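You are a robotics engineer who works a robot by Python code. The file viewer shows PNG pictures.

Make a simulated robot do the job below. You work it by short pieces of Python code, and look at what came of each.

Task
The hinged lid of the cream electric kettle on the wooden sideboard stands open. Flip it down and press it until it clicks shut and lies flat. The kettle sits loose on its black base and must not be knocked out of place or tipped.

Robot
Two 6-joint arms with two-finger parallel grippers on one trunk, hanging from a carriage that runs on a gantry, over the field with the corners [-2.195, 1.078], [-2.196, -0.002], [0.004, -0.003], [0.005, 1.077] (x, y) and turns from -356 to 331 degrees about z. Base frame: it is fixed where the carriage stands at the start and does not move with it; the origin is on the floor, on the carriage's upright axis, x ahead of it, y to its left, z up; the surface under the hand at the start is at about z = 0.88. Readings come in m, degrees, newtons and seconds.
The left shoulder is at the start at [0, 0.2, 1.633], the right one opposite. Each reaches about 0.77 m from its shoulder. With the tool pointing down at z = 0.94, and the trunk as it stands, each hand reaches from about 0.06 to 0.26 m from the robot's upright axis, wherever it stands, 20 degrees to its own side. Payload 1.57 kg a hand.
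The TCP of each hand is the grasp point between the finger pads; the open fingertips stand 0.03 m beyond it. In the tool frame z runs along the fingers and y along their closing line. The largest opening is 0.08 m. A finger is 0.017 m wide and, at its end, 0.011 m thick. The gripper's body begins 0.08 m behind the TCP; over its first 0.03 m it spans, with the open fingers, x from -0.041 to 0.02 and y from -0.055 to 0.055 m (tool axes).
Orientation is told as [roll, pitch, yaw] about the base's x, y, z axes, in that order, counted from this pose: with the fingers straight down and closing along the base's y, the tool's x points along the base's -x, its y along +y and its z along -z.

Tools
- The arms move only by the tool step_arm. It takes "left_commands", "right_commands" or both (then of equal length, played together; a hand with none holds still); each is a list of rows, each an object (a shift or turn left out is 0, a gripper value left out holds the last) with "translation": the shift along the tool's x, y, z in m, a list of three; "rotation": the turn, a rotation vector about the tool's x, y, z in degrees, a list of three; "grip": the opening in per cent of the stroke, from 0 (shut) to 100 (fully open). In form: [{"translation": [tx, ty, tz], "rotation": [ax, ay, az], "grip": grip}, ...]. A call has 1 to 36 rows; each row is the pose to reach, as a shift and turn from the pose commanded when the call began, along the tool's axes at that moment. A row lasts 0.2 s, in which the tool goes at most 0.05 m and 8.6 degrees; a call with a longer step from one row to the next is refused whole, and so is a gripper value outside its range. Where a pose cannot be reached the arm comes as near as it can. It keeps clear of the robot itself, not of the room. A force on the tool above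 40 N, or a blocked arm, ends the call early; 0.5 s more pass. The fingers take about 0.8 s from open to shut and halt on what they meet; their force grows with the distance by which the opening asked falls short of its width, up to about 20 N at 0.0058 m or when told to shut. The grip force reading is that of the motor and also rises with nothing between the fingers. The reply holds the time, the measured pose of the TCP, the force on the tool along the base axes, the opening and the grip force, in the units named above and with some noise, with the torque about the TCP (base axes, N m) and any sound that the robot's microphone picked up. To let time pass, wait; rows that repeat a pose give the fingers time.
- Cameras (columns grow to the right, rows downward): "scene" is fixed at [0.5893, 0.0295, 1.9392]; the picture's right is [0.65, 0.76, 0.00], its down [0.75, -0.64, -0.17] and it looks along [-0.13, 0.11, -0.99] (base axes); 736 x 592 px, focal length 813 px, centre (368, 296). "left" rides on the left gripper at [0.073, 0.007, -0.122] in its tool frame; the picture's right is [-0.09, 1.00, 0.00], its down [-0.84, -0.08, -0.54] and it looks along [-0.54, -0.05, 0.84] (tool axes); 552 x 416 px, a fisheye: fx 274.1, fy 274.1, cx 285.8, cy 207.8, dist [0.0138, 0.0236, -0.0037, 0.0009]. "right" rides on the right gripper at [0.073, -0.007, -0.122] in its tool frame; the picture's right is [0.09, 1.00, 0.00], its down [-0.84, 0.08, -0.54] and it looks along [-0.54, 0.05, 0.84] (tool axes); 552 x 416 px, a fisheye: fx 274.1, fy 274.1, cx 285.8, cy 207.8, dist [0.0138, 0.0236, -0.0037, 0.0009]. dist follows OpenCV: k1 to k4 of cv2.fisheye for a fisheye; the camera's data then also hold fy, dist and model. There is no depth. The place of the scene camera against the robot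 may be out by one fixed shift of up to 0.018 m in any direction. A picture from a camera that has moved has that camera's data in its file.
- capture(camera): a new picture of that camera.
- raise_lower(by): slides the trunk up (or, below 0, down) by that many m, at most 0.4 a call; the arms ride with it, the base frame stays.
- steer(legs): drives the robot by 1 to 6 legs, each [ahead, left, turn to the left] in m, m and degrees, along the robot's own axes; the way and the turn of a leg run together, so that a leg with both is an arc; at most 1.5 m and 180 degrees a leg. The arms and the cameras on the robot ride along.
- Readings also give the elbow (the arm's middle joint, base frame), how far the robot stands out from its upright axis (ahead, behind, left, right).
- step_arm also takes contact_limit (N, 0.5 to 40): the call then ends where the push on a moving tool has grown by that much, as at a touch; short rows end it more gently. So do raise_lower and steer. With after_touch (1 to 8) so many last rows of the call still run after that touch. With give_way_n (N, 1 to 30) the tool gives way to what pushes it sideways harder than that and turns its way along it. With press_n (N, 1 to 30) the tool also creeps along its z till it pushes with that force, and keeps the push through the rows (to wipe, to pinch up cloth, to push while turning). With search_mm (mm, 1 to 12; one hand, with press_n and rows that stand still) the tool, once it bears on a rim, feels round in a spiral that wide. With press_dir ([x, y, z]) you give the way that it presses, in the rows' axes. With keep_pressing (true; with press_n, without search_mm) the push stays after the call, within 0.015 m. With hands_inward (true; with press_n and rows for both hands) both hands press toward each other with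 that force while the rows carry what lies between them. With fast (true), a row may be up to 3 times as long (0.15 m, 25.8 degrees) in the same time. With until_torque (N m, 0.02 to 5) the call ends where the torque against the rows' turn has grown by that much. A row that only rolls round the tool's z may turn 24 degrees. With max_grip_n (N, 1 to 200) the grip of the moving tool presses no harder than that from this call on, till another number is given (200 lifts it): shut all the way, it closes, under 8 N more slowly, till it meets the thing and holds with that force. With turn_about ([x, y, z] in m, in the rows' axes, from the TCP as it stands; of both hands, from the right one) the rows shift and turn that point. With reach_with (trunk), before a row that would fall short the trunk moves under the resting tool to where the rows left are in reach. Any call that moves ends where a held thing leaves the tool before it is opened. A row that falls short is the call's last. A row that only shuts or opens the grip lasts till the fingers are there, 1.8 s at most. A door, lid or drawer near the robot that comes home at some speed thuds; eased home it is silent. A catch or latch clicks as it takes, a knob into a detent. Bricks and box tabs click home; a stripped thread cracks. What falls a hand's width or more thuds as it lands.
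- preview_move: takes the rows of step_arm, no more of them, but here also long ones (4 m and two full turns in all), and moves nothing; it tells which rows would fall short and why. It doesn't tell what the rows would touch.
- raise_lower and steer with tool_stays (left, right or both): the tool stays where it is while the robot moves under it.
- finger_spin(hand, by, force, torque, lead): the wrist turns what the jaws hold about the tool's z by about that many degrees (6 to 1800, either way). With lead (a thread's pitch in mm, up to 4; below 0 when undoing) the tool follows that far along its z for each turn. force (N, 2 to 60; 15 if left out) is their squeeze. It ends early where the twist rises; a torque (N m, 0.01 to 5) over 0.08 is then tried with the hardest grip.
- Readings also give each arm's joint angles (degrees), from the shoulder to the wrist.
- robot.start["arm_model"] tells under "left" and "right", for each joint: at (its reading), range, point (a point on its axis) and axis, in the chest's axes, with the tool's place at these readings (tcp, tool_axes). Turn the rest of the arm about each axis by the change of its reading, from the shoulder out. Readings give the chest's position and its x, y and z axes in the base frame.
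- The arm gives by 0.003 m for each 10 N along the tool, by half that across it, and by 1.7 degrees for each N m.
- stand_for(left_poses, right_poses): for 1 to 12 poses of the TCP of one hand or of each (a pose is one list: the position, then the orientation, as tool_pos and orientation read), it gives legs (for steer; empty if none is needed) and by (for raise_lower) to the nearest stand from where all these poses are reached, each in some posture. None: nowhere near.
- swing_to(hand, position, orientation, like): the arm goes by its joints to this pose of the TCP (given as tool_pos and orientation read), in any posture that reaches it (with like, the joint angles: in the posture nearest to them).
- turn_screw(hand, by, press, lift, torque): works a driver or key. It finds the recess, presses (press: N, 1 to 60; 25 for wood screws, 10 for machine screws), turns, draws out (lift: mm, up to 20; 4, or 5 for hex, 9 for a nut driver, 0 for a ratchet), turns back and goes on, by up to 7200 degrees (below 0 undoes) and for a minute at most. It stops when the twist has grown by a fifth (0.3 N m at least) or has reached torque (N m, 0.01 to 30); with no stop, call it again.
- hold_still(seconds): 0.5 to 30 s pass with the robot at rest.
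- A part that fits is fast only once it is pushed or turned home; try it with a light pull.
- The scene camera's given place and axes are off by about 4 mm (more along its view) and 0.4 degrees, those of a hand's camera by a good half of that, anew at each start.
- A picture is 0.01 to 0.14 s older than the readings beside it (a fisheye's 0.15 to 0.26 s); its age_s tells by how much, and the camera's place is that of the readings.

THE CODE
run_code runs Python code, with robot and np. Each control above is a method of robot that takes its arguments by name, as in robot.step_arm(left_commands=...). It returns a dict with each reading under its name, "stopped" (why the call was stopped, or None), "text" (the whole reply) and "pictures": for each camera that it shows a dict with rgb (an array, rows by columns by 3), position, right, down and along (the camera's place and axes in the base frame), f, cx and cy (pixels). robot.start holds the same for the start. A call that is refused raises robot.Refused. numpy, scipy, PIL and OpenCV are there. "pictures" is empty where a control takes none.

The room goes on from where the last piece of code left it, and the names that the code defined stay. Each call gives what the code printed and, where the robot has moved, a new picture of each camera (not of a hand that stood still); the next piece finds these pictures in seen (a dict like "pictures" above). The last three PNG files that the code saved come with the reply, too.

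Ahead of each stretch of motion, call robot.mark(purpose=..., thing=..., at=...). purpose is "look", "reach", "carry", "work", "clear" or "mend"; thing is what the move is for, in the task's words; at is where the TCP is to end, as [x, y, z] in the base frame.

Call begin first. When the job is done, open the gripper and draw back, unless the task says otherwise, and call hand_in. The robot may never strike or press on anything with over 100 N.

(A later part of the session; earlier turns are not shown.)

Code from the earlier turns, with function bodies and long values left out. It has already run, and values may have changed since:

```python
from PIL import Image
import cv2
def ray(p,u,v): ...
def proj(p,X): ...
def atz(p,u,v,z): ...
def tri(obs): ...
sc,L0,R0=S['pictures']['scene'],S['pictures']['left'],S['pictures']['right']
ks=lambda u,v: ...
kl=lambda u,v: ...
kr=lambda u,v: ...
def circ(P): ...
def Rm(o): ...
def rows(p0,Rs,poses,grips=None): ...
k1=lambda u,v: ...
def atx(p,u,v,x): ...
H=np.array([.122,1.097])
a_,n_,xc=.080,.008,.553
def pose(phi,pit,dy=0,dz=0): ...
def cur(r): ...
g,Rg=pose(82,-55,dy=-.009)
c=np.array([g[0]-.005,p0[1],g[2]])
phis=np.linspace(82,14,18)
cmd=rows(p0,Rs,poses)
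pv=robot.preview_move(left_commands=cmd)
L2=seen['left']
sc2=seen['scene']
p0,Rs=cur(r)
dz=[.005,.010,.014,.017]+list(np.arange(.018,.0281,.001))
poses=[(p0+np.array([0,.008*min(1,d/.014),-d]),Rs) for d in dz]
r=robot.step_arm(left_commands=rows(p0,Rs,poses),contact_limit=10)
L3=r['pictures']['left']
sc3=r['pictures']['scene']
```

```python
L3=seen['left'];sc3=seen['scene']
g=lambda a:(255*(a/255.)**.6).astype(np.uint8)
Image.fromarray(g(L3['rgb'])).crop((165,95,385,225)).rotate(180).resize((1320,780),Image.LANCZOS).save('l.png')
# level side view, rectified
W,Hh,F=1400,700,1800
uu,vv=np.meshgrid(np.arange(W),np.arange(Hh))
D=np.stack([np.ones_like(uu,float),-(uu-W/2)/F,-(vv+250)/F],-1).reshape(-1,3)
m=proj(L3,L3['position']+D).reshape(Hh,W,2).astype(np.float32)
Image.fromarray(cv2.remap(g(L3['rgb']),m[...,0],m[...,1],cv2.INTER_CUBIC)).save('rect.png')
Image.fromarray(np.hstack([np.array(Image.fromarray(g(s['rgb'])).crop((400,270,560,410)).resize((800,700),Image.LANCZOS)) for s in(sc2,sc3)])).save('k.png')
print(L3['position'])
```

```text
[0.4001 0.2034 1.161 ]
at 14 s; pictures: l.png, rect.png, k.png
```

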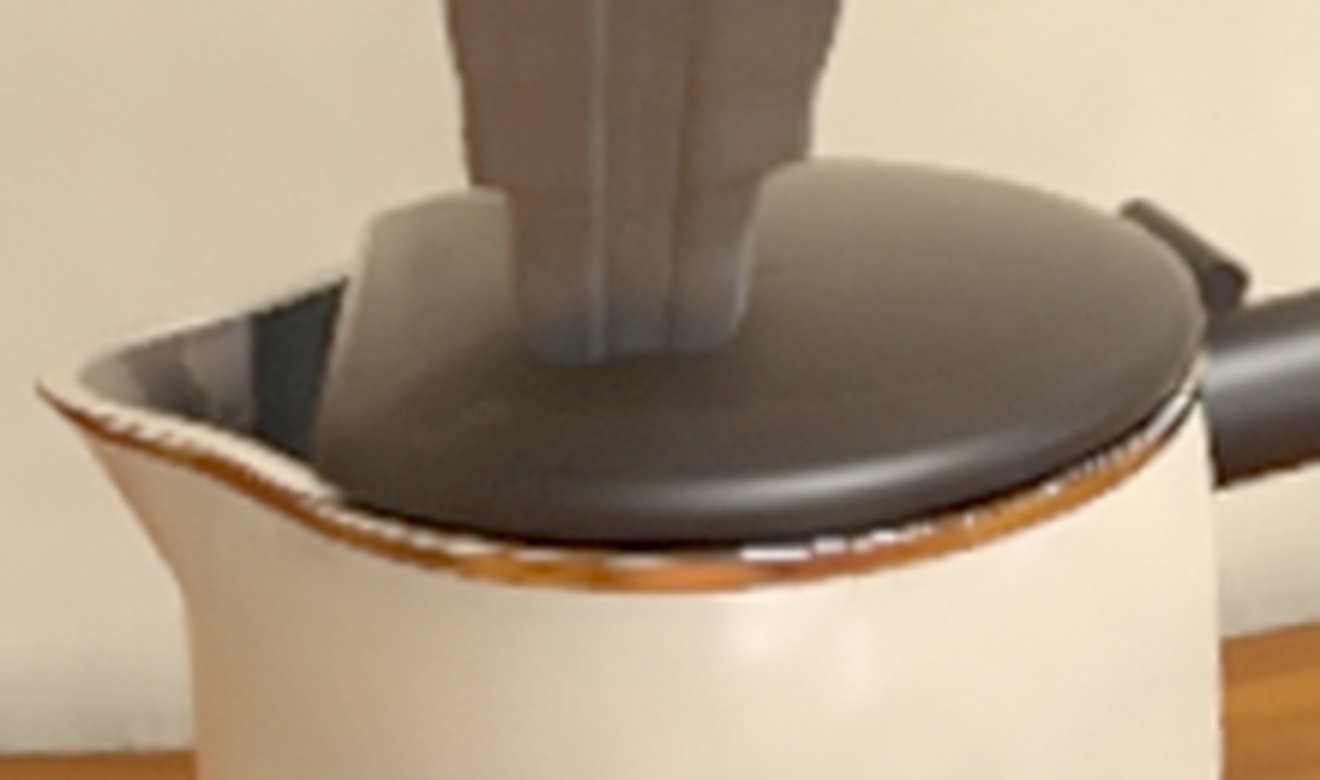

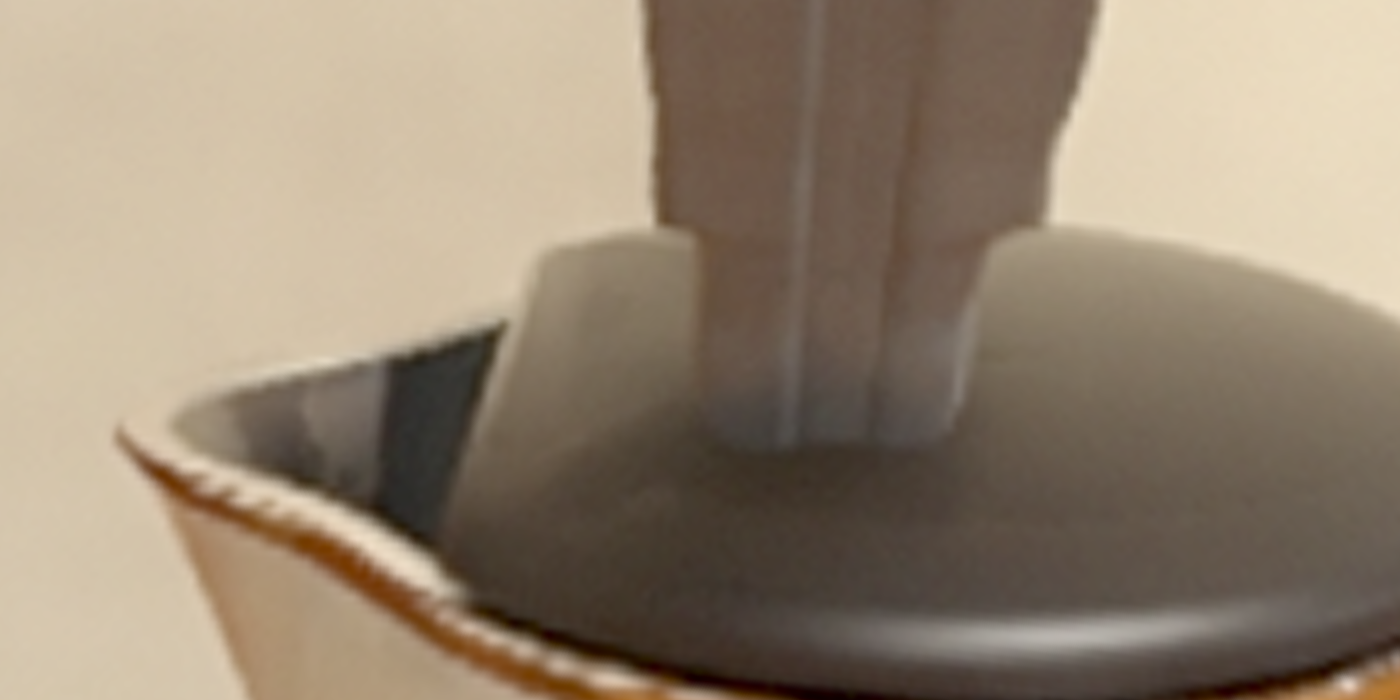

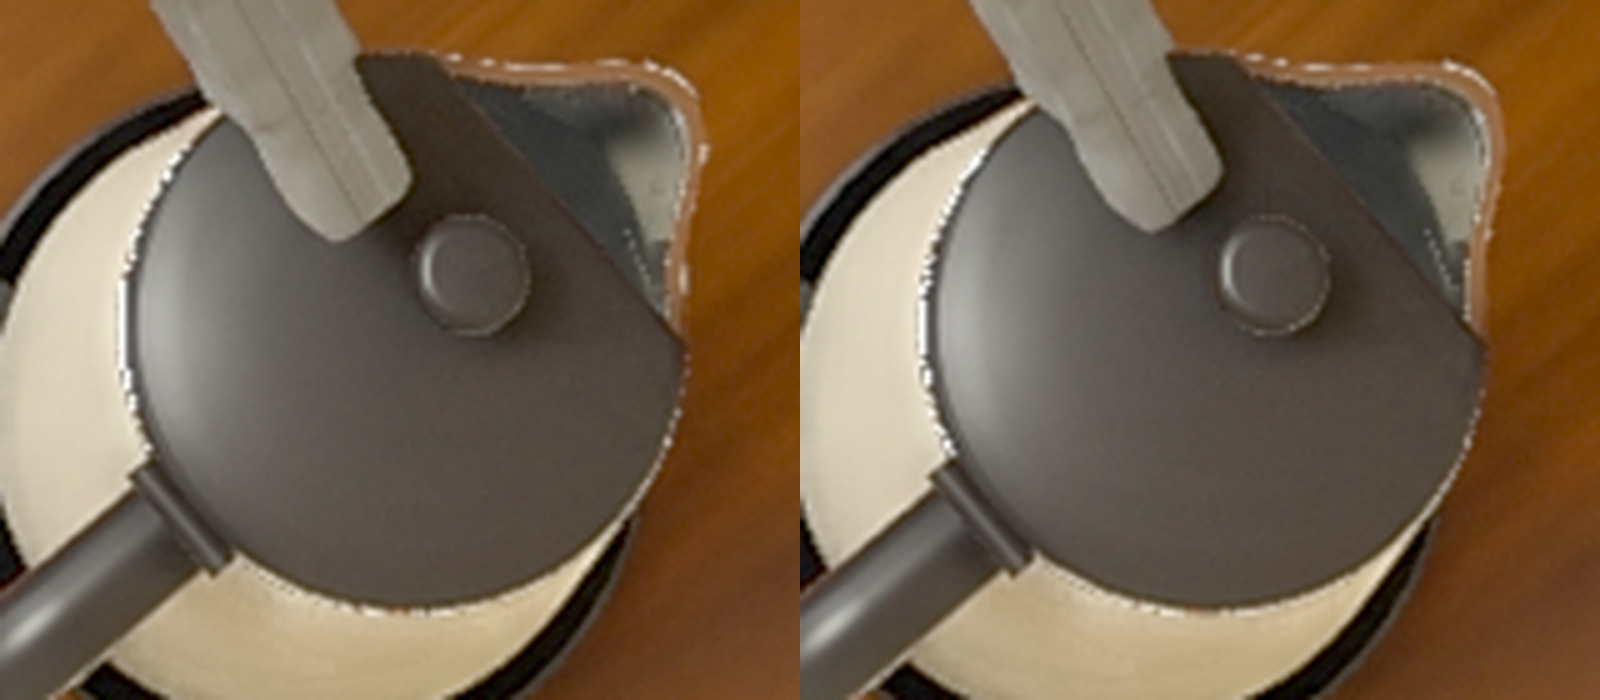

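```python
p0,Rs=cur(r)
goal=np.array([.43,.197,1.175]);c=p0+[-.02,0,.05]
ss=[.08,.22,.42,.62,.8,.93,1]
poses=[((1-s)**2*p0+2*s*(1-s)*c+s*s*goal,Rm([0,-45.1-12*s,0])) for s in ss]
cmd=rows(p0,Rs,poses,[0,0,30,60,100,100,100])
pv=robot.preview_move(left_commands=cmd);print(pv['text'])
if 'every row' in pv['text']:
    robot.mark(purpose="clear",thing="hinged lid of the kettle",at=goal.tolist())
    r=robot.step_arm(left_commands=cmd);print(r['text'])
    L4=robot.capture(camera='left')['pictures']['left'];sc4=robot.capture(camera='scene')['pictures']['scene']
    Image.fromarray(g(L4['rgb'])).crop((175,40,375,190)).rotate(180).resize((1200,900),Image.LANCZOS).save('l.png')
    Image.fromarray(np.hstack([np.array(Image.fromarray(s['rgb']).crop((355,265,555,435)).resize((800,680),Image.LANCZOS)) for s in(sc,sc4)])).save('k.png')
```

```text
every row is in reach
t: 15.6
left_tool_pos: [0.4296, 0.1984, 1.1759]
left_orientation: [-0.2, -57.1, 0.4]
left_ft_force: [0.7, -0.6, 0.2]
left_wrist_torque: [0.02, 0.03, 0.02]
left_opening: 0.08
left_grip_force: 0.1
left_joint angles: [-0.9, -5.7, 0.0, 105.9, -1.3, -43.2, 1.6]
left_elbow: [0.004, 0.1975, 1.2871]
right_tool_pos: [0.3289, -0.0694, 0.9601]
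right_orientation: [0.0, 0.0, 0.0]
right_ft_force: [-0.7, 0.6, -0.2]
right_wrist_torque: [-0.02, 0.0, 0.0]
right_opening: 0.0801
right_grip_force: 0.1
right_joint angles: [-21.6, 29.9, 0.0, 25.3, 0.0, -55.2, 21.6]
right_elbow: [0.1685, -0.1351, 1.3468]
left joints allow a turn about the tool's z of: [170.0, -170.0]
trunk travel left (down, up): [-0.592, 0.044]
robot x, y, heading: [-0.0004, -0.0021, -0.1]
stands out: [0.459, 0.094, 0.264, 0.281]
chest position: [0.0002, 0.0002, 1.5935]
chest axes: [[1.0, 0.0, 0.0], [0.0, 1.0, 0.0], [0.0, 0.0, 1.0]]
at 16 s; pictures: scene, left, l.png, k.png
```

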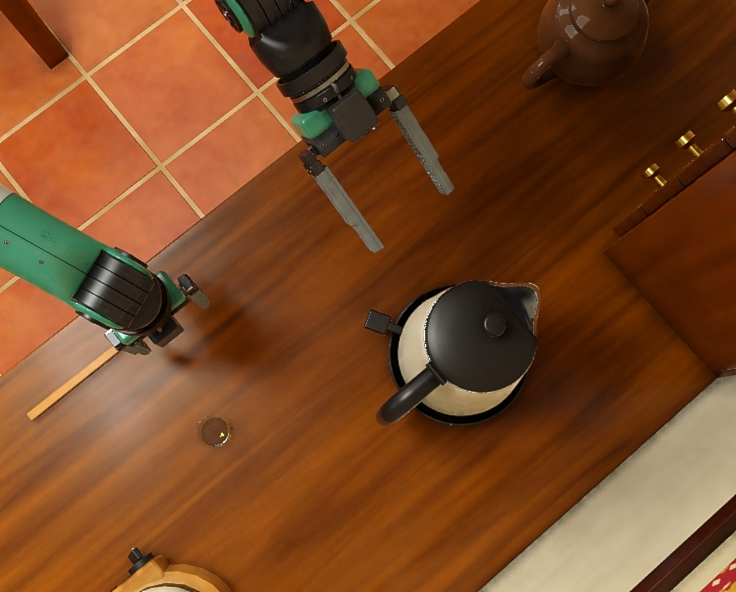

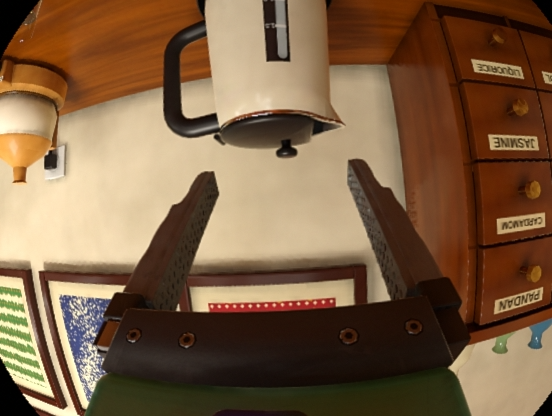

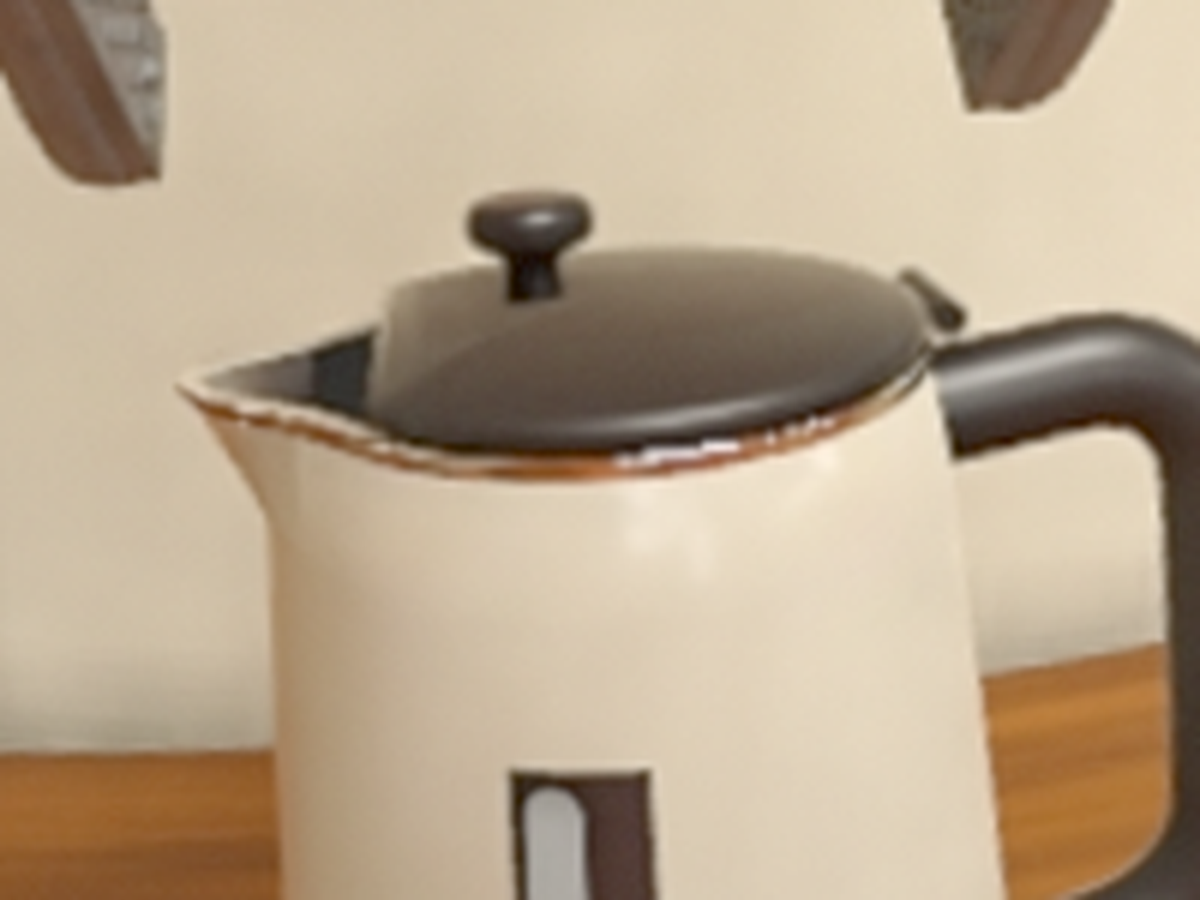

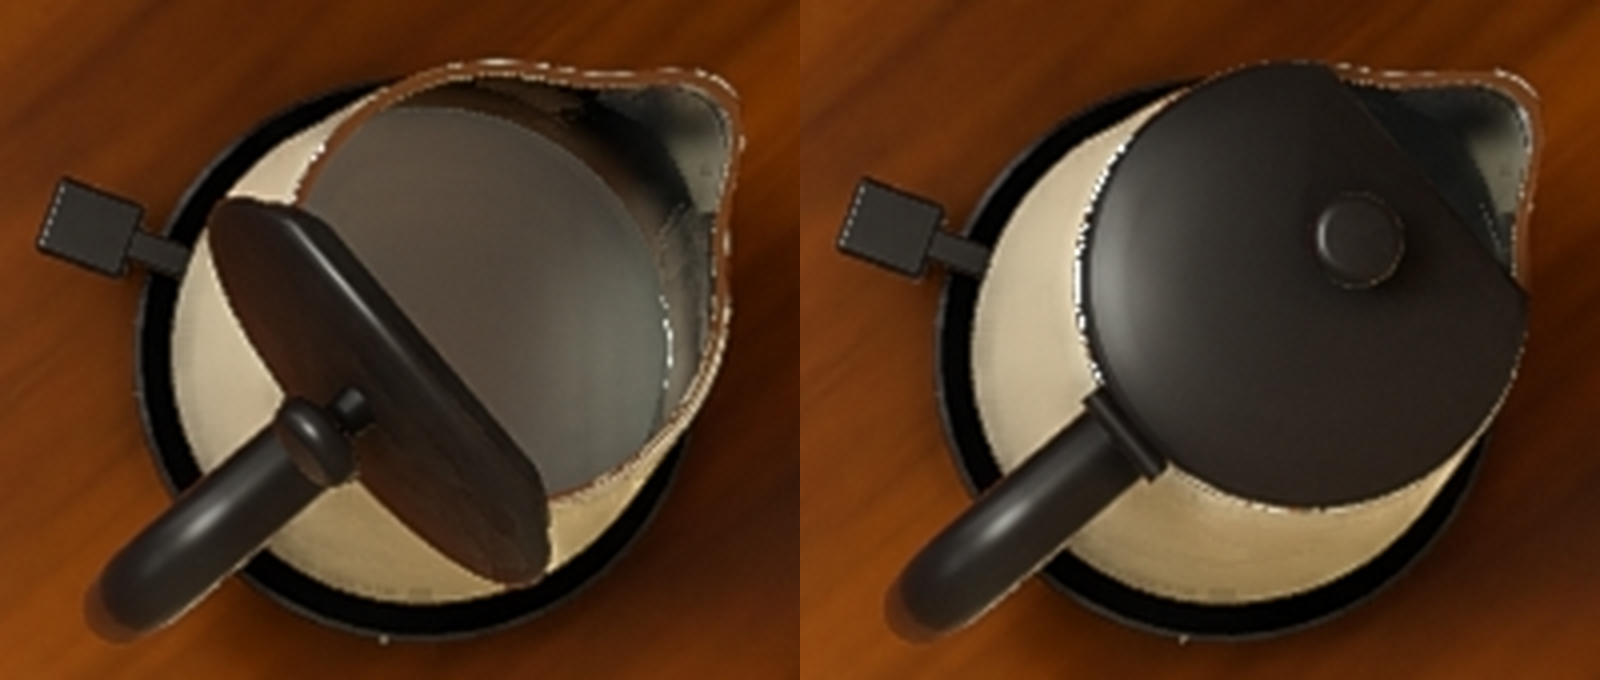

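Request:
hand_in()

```text
Handed in.
```

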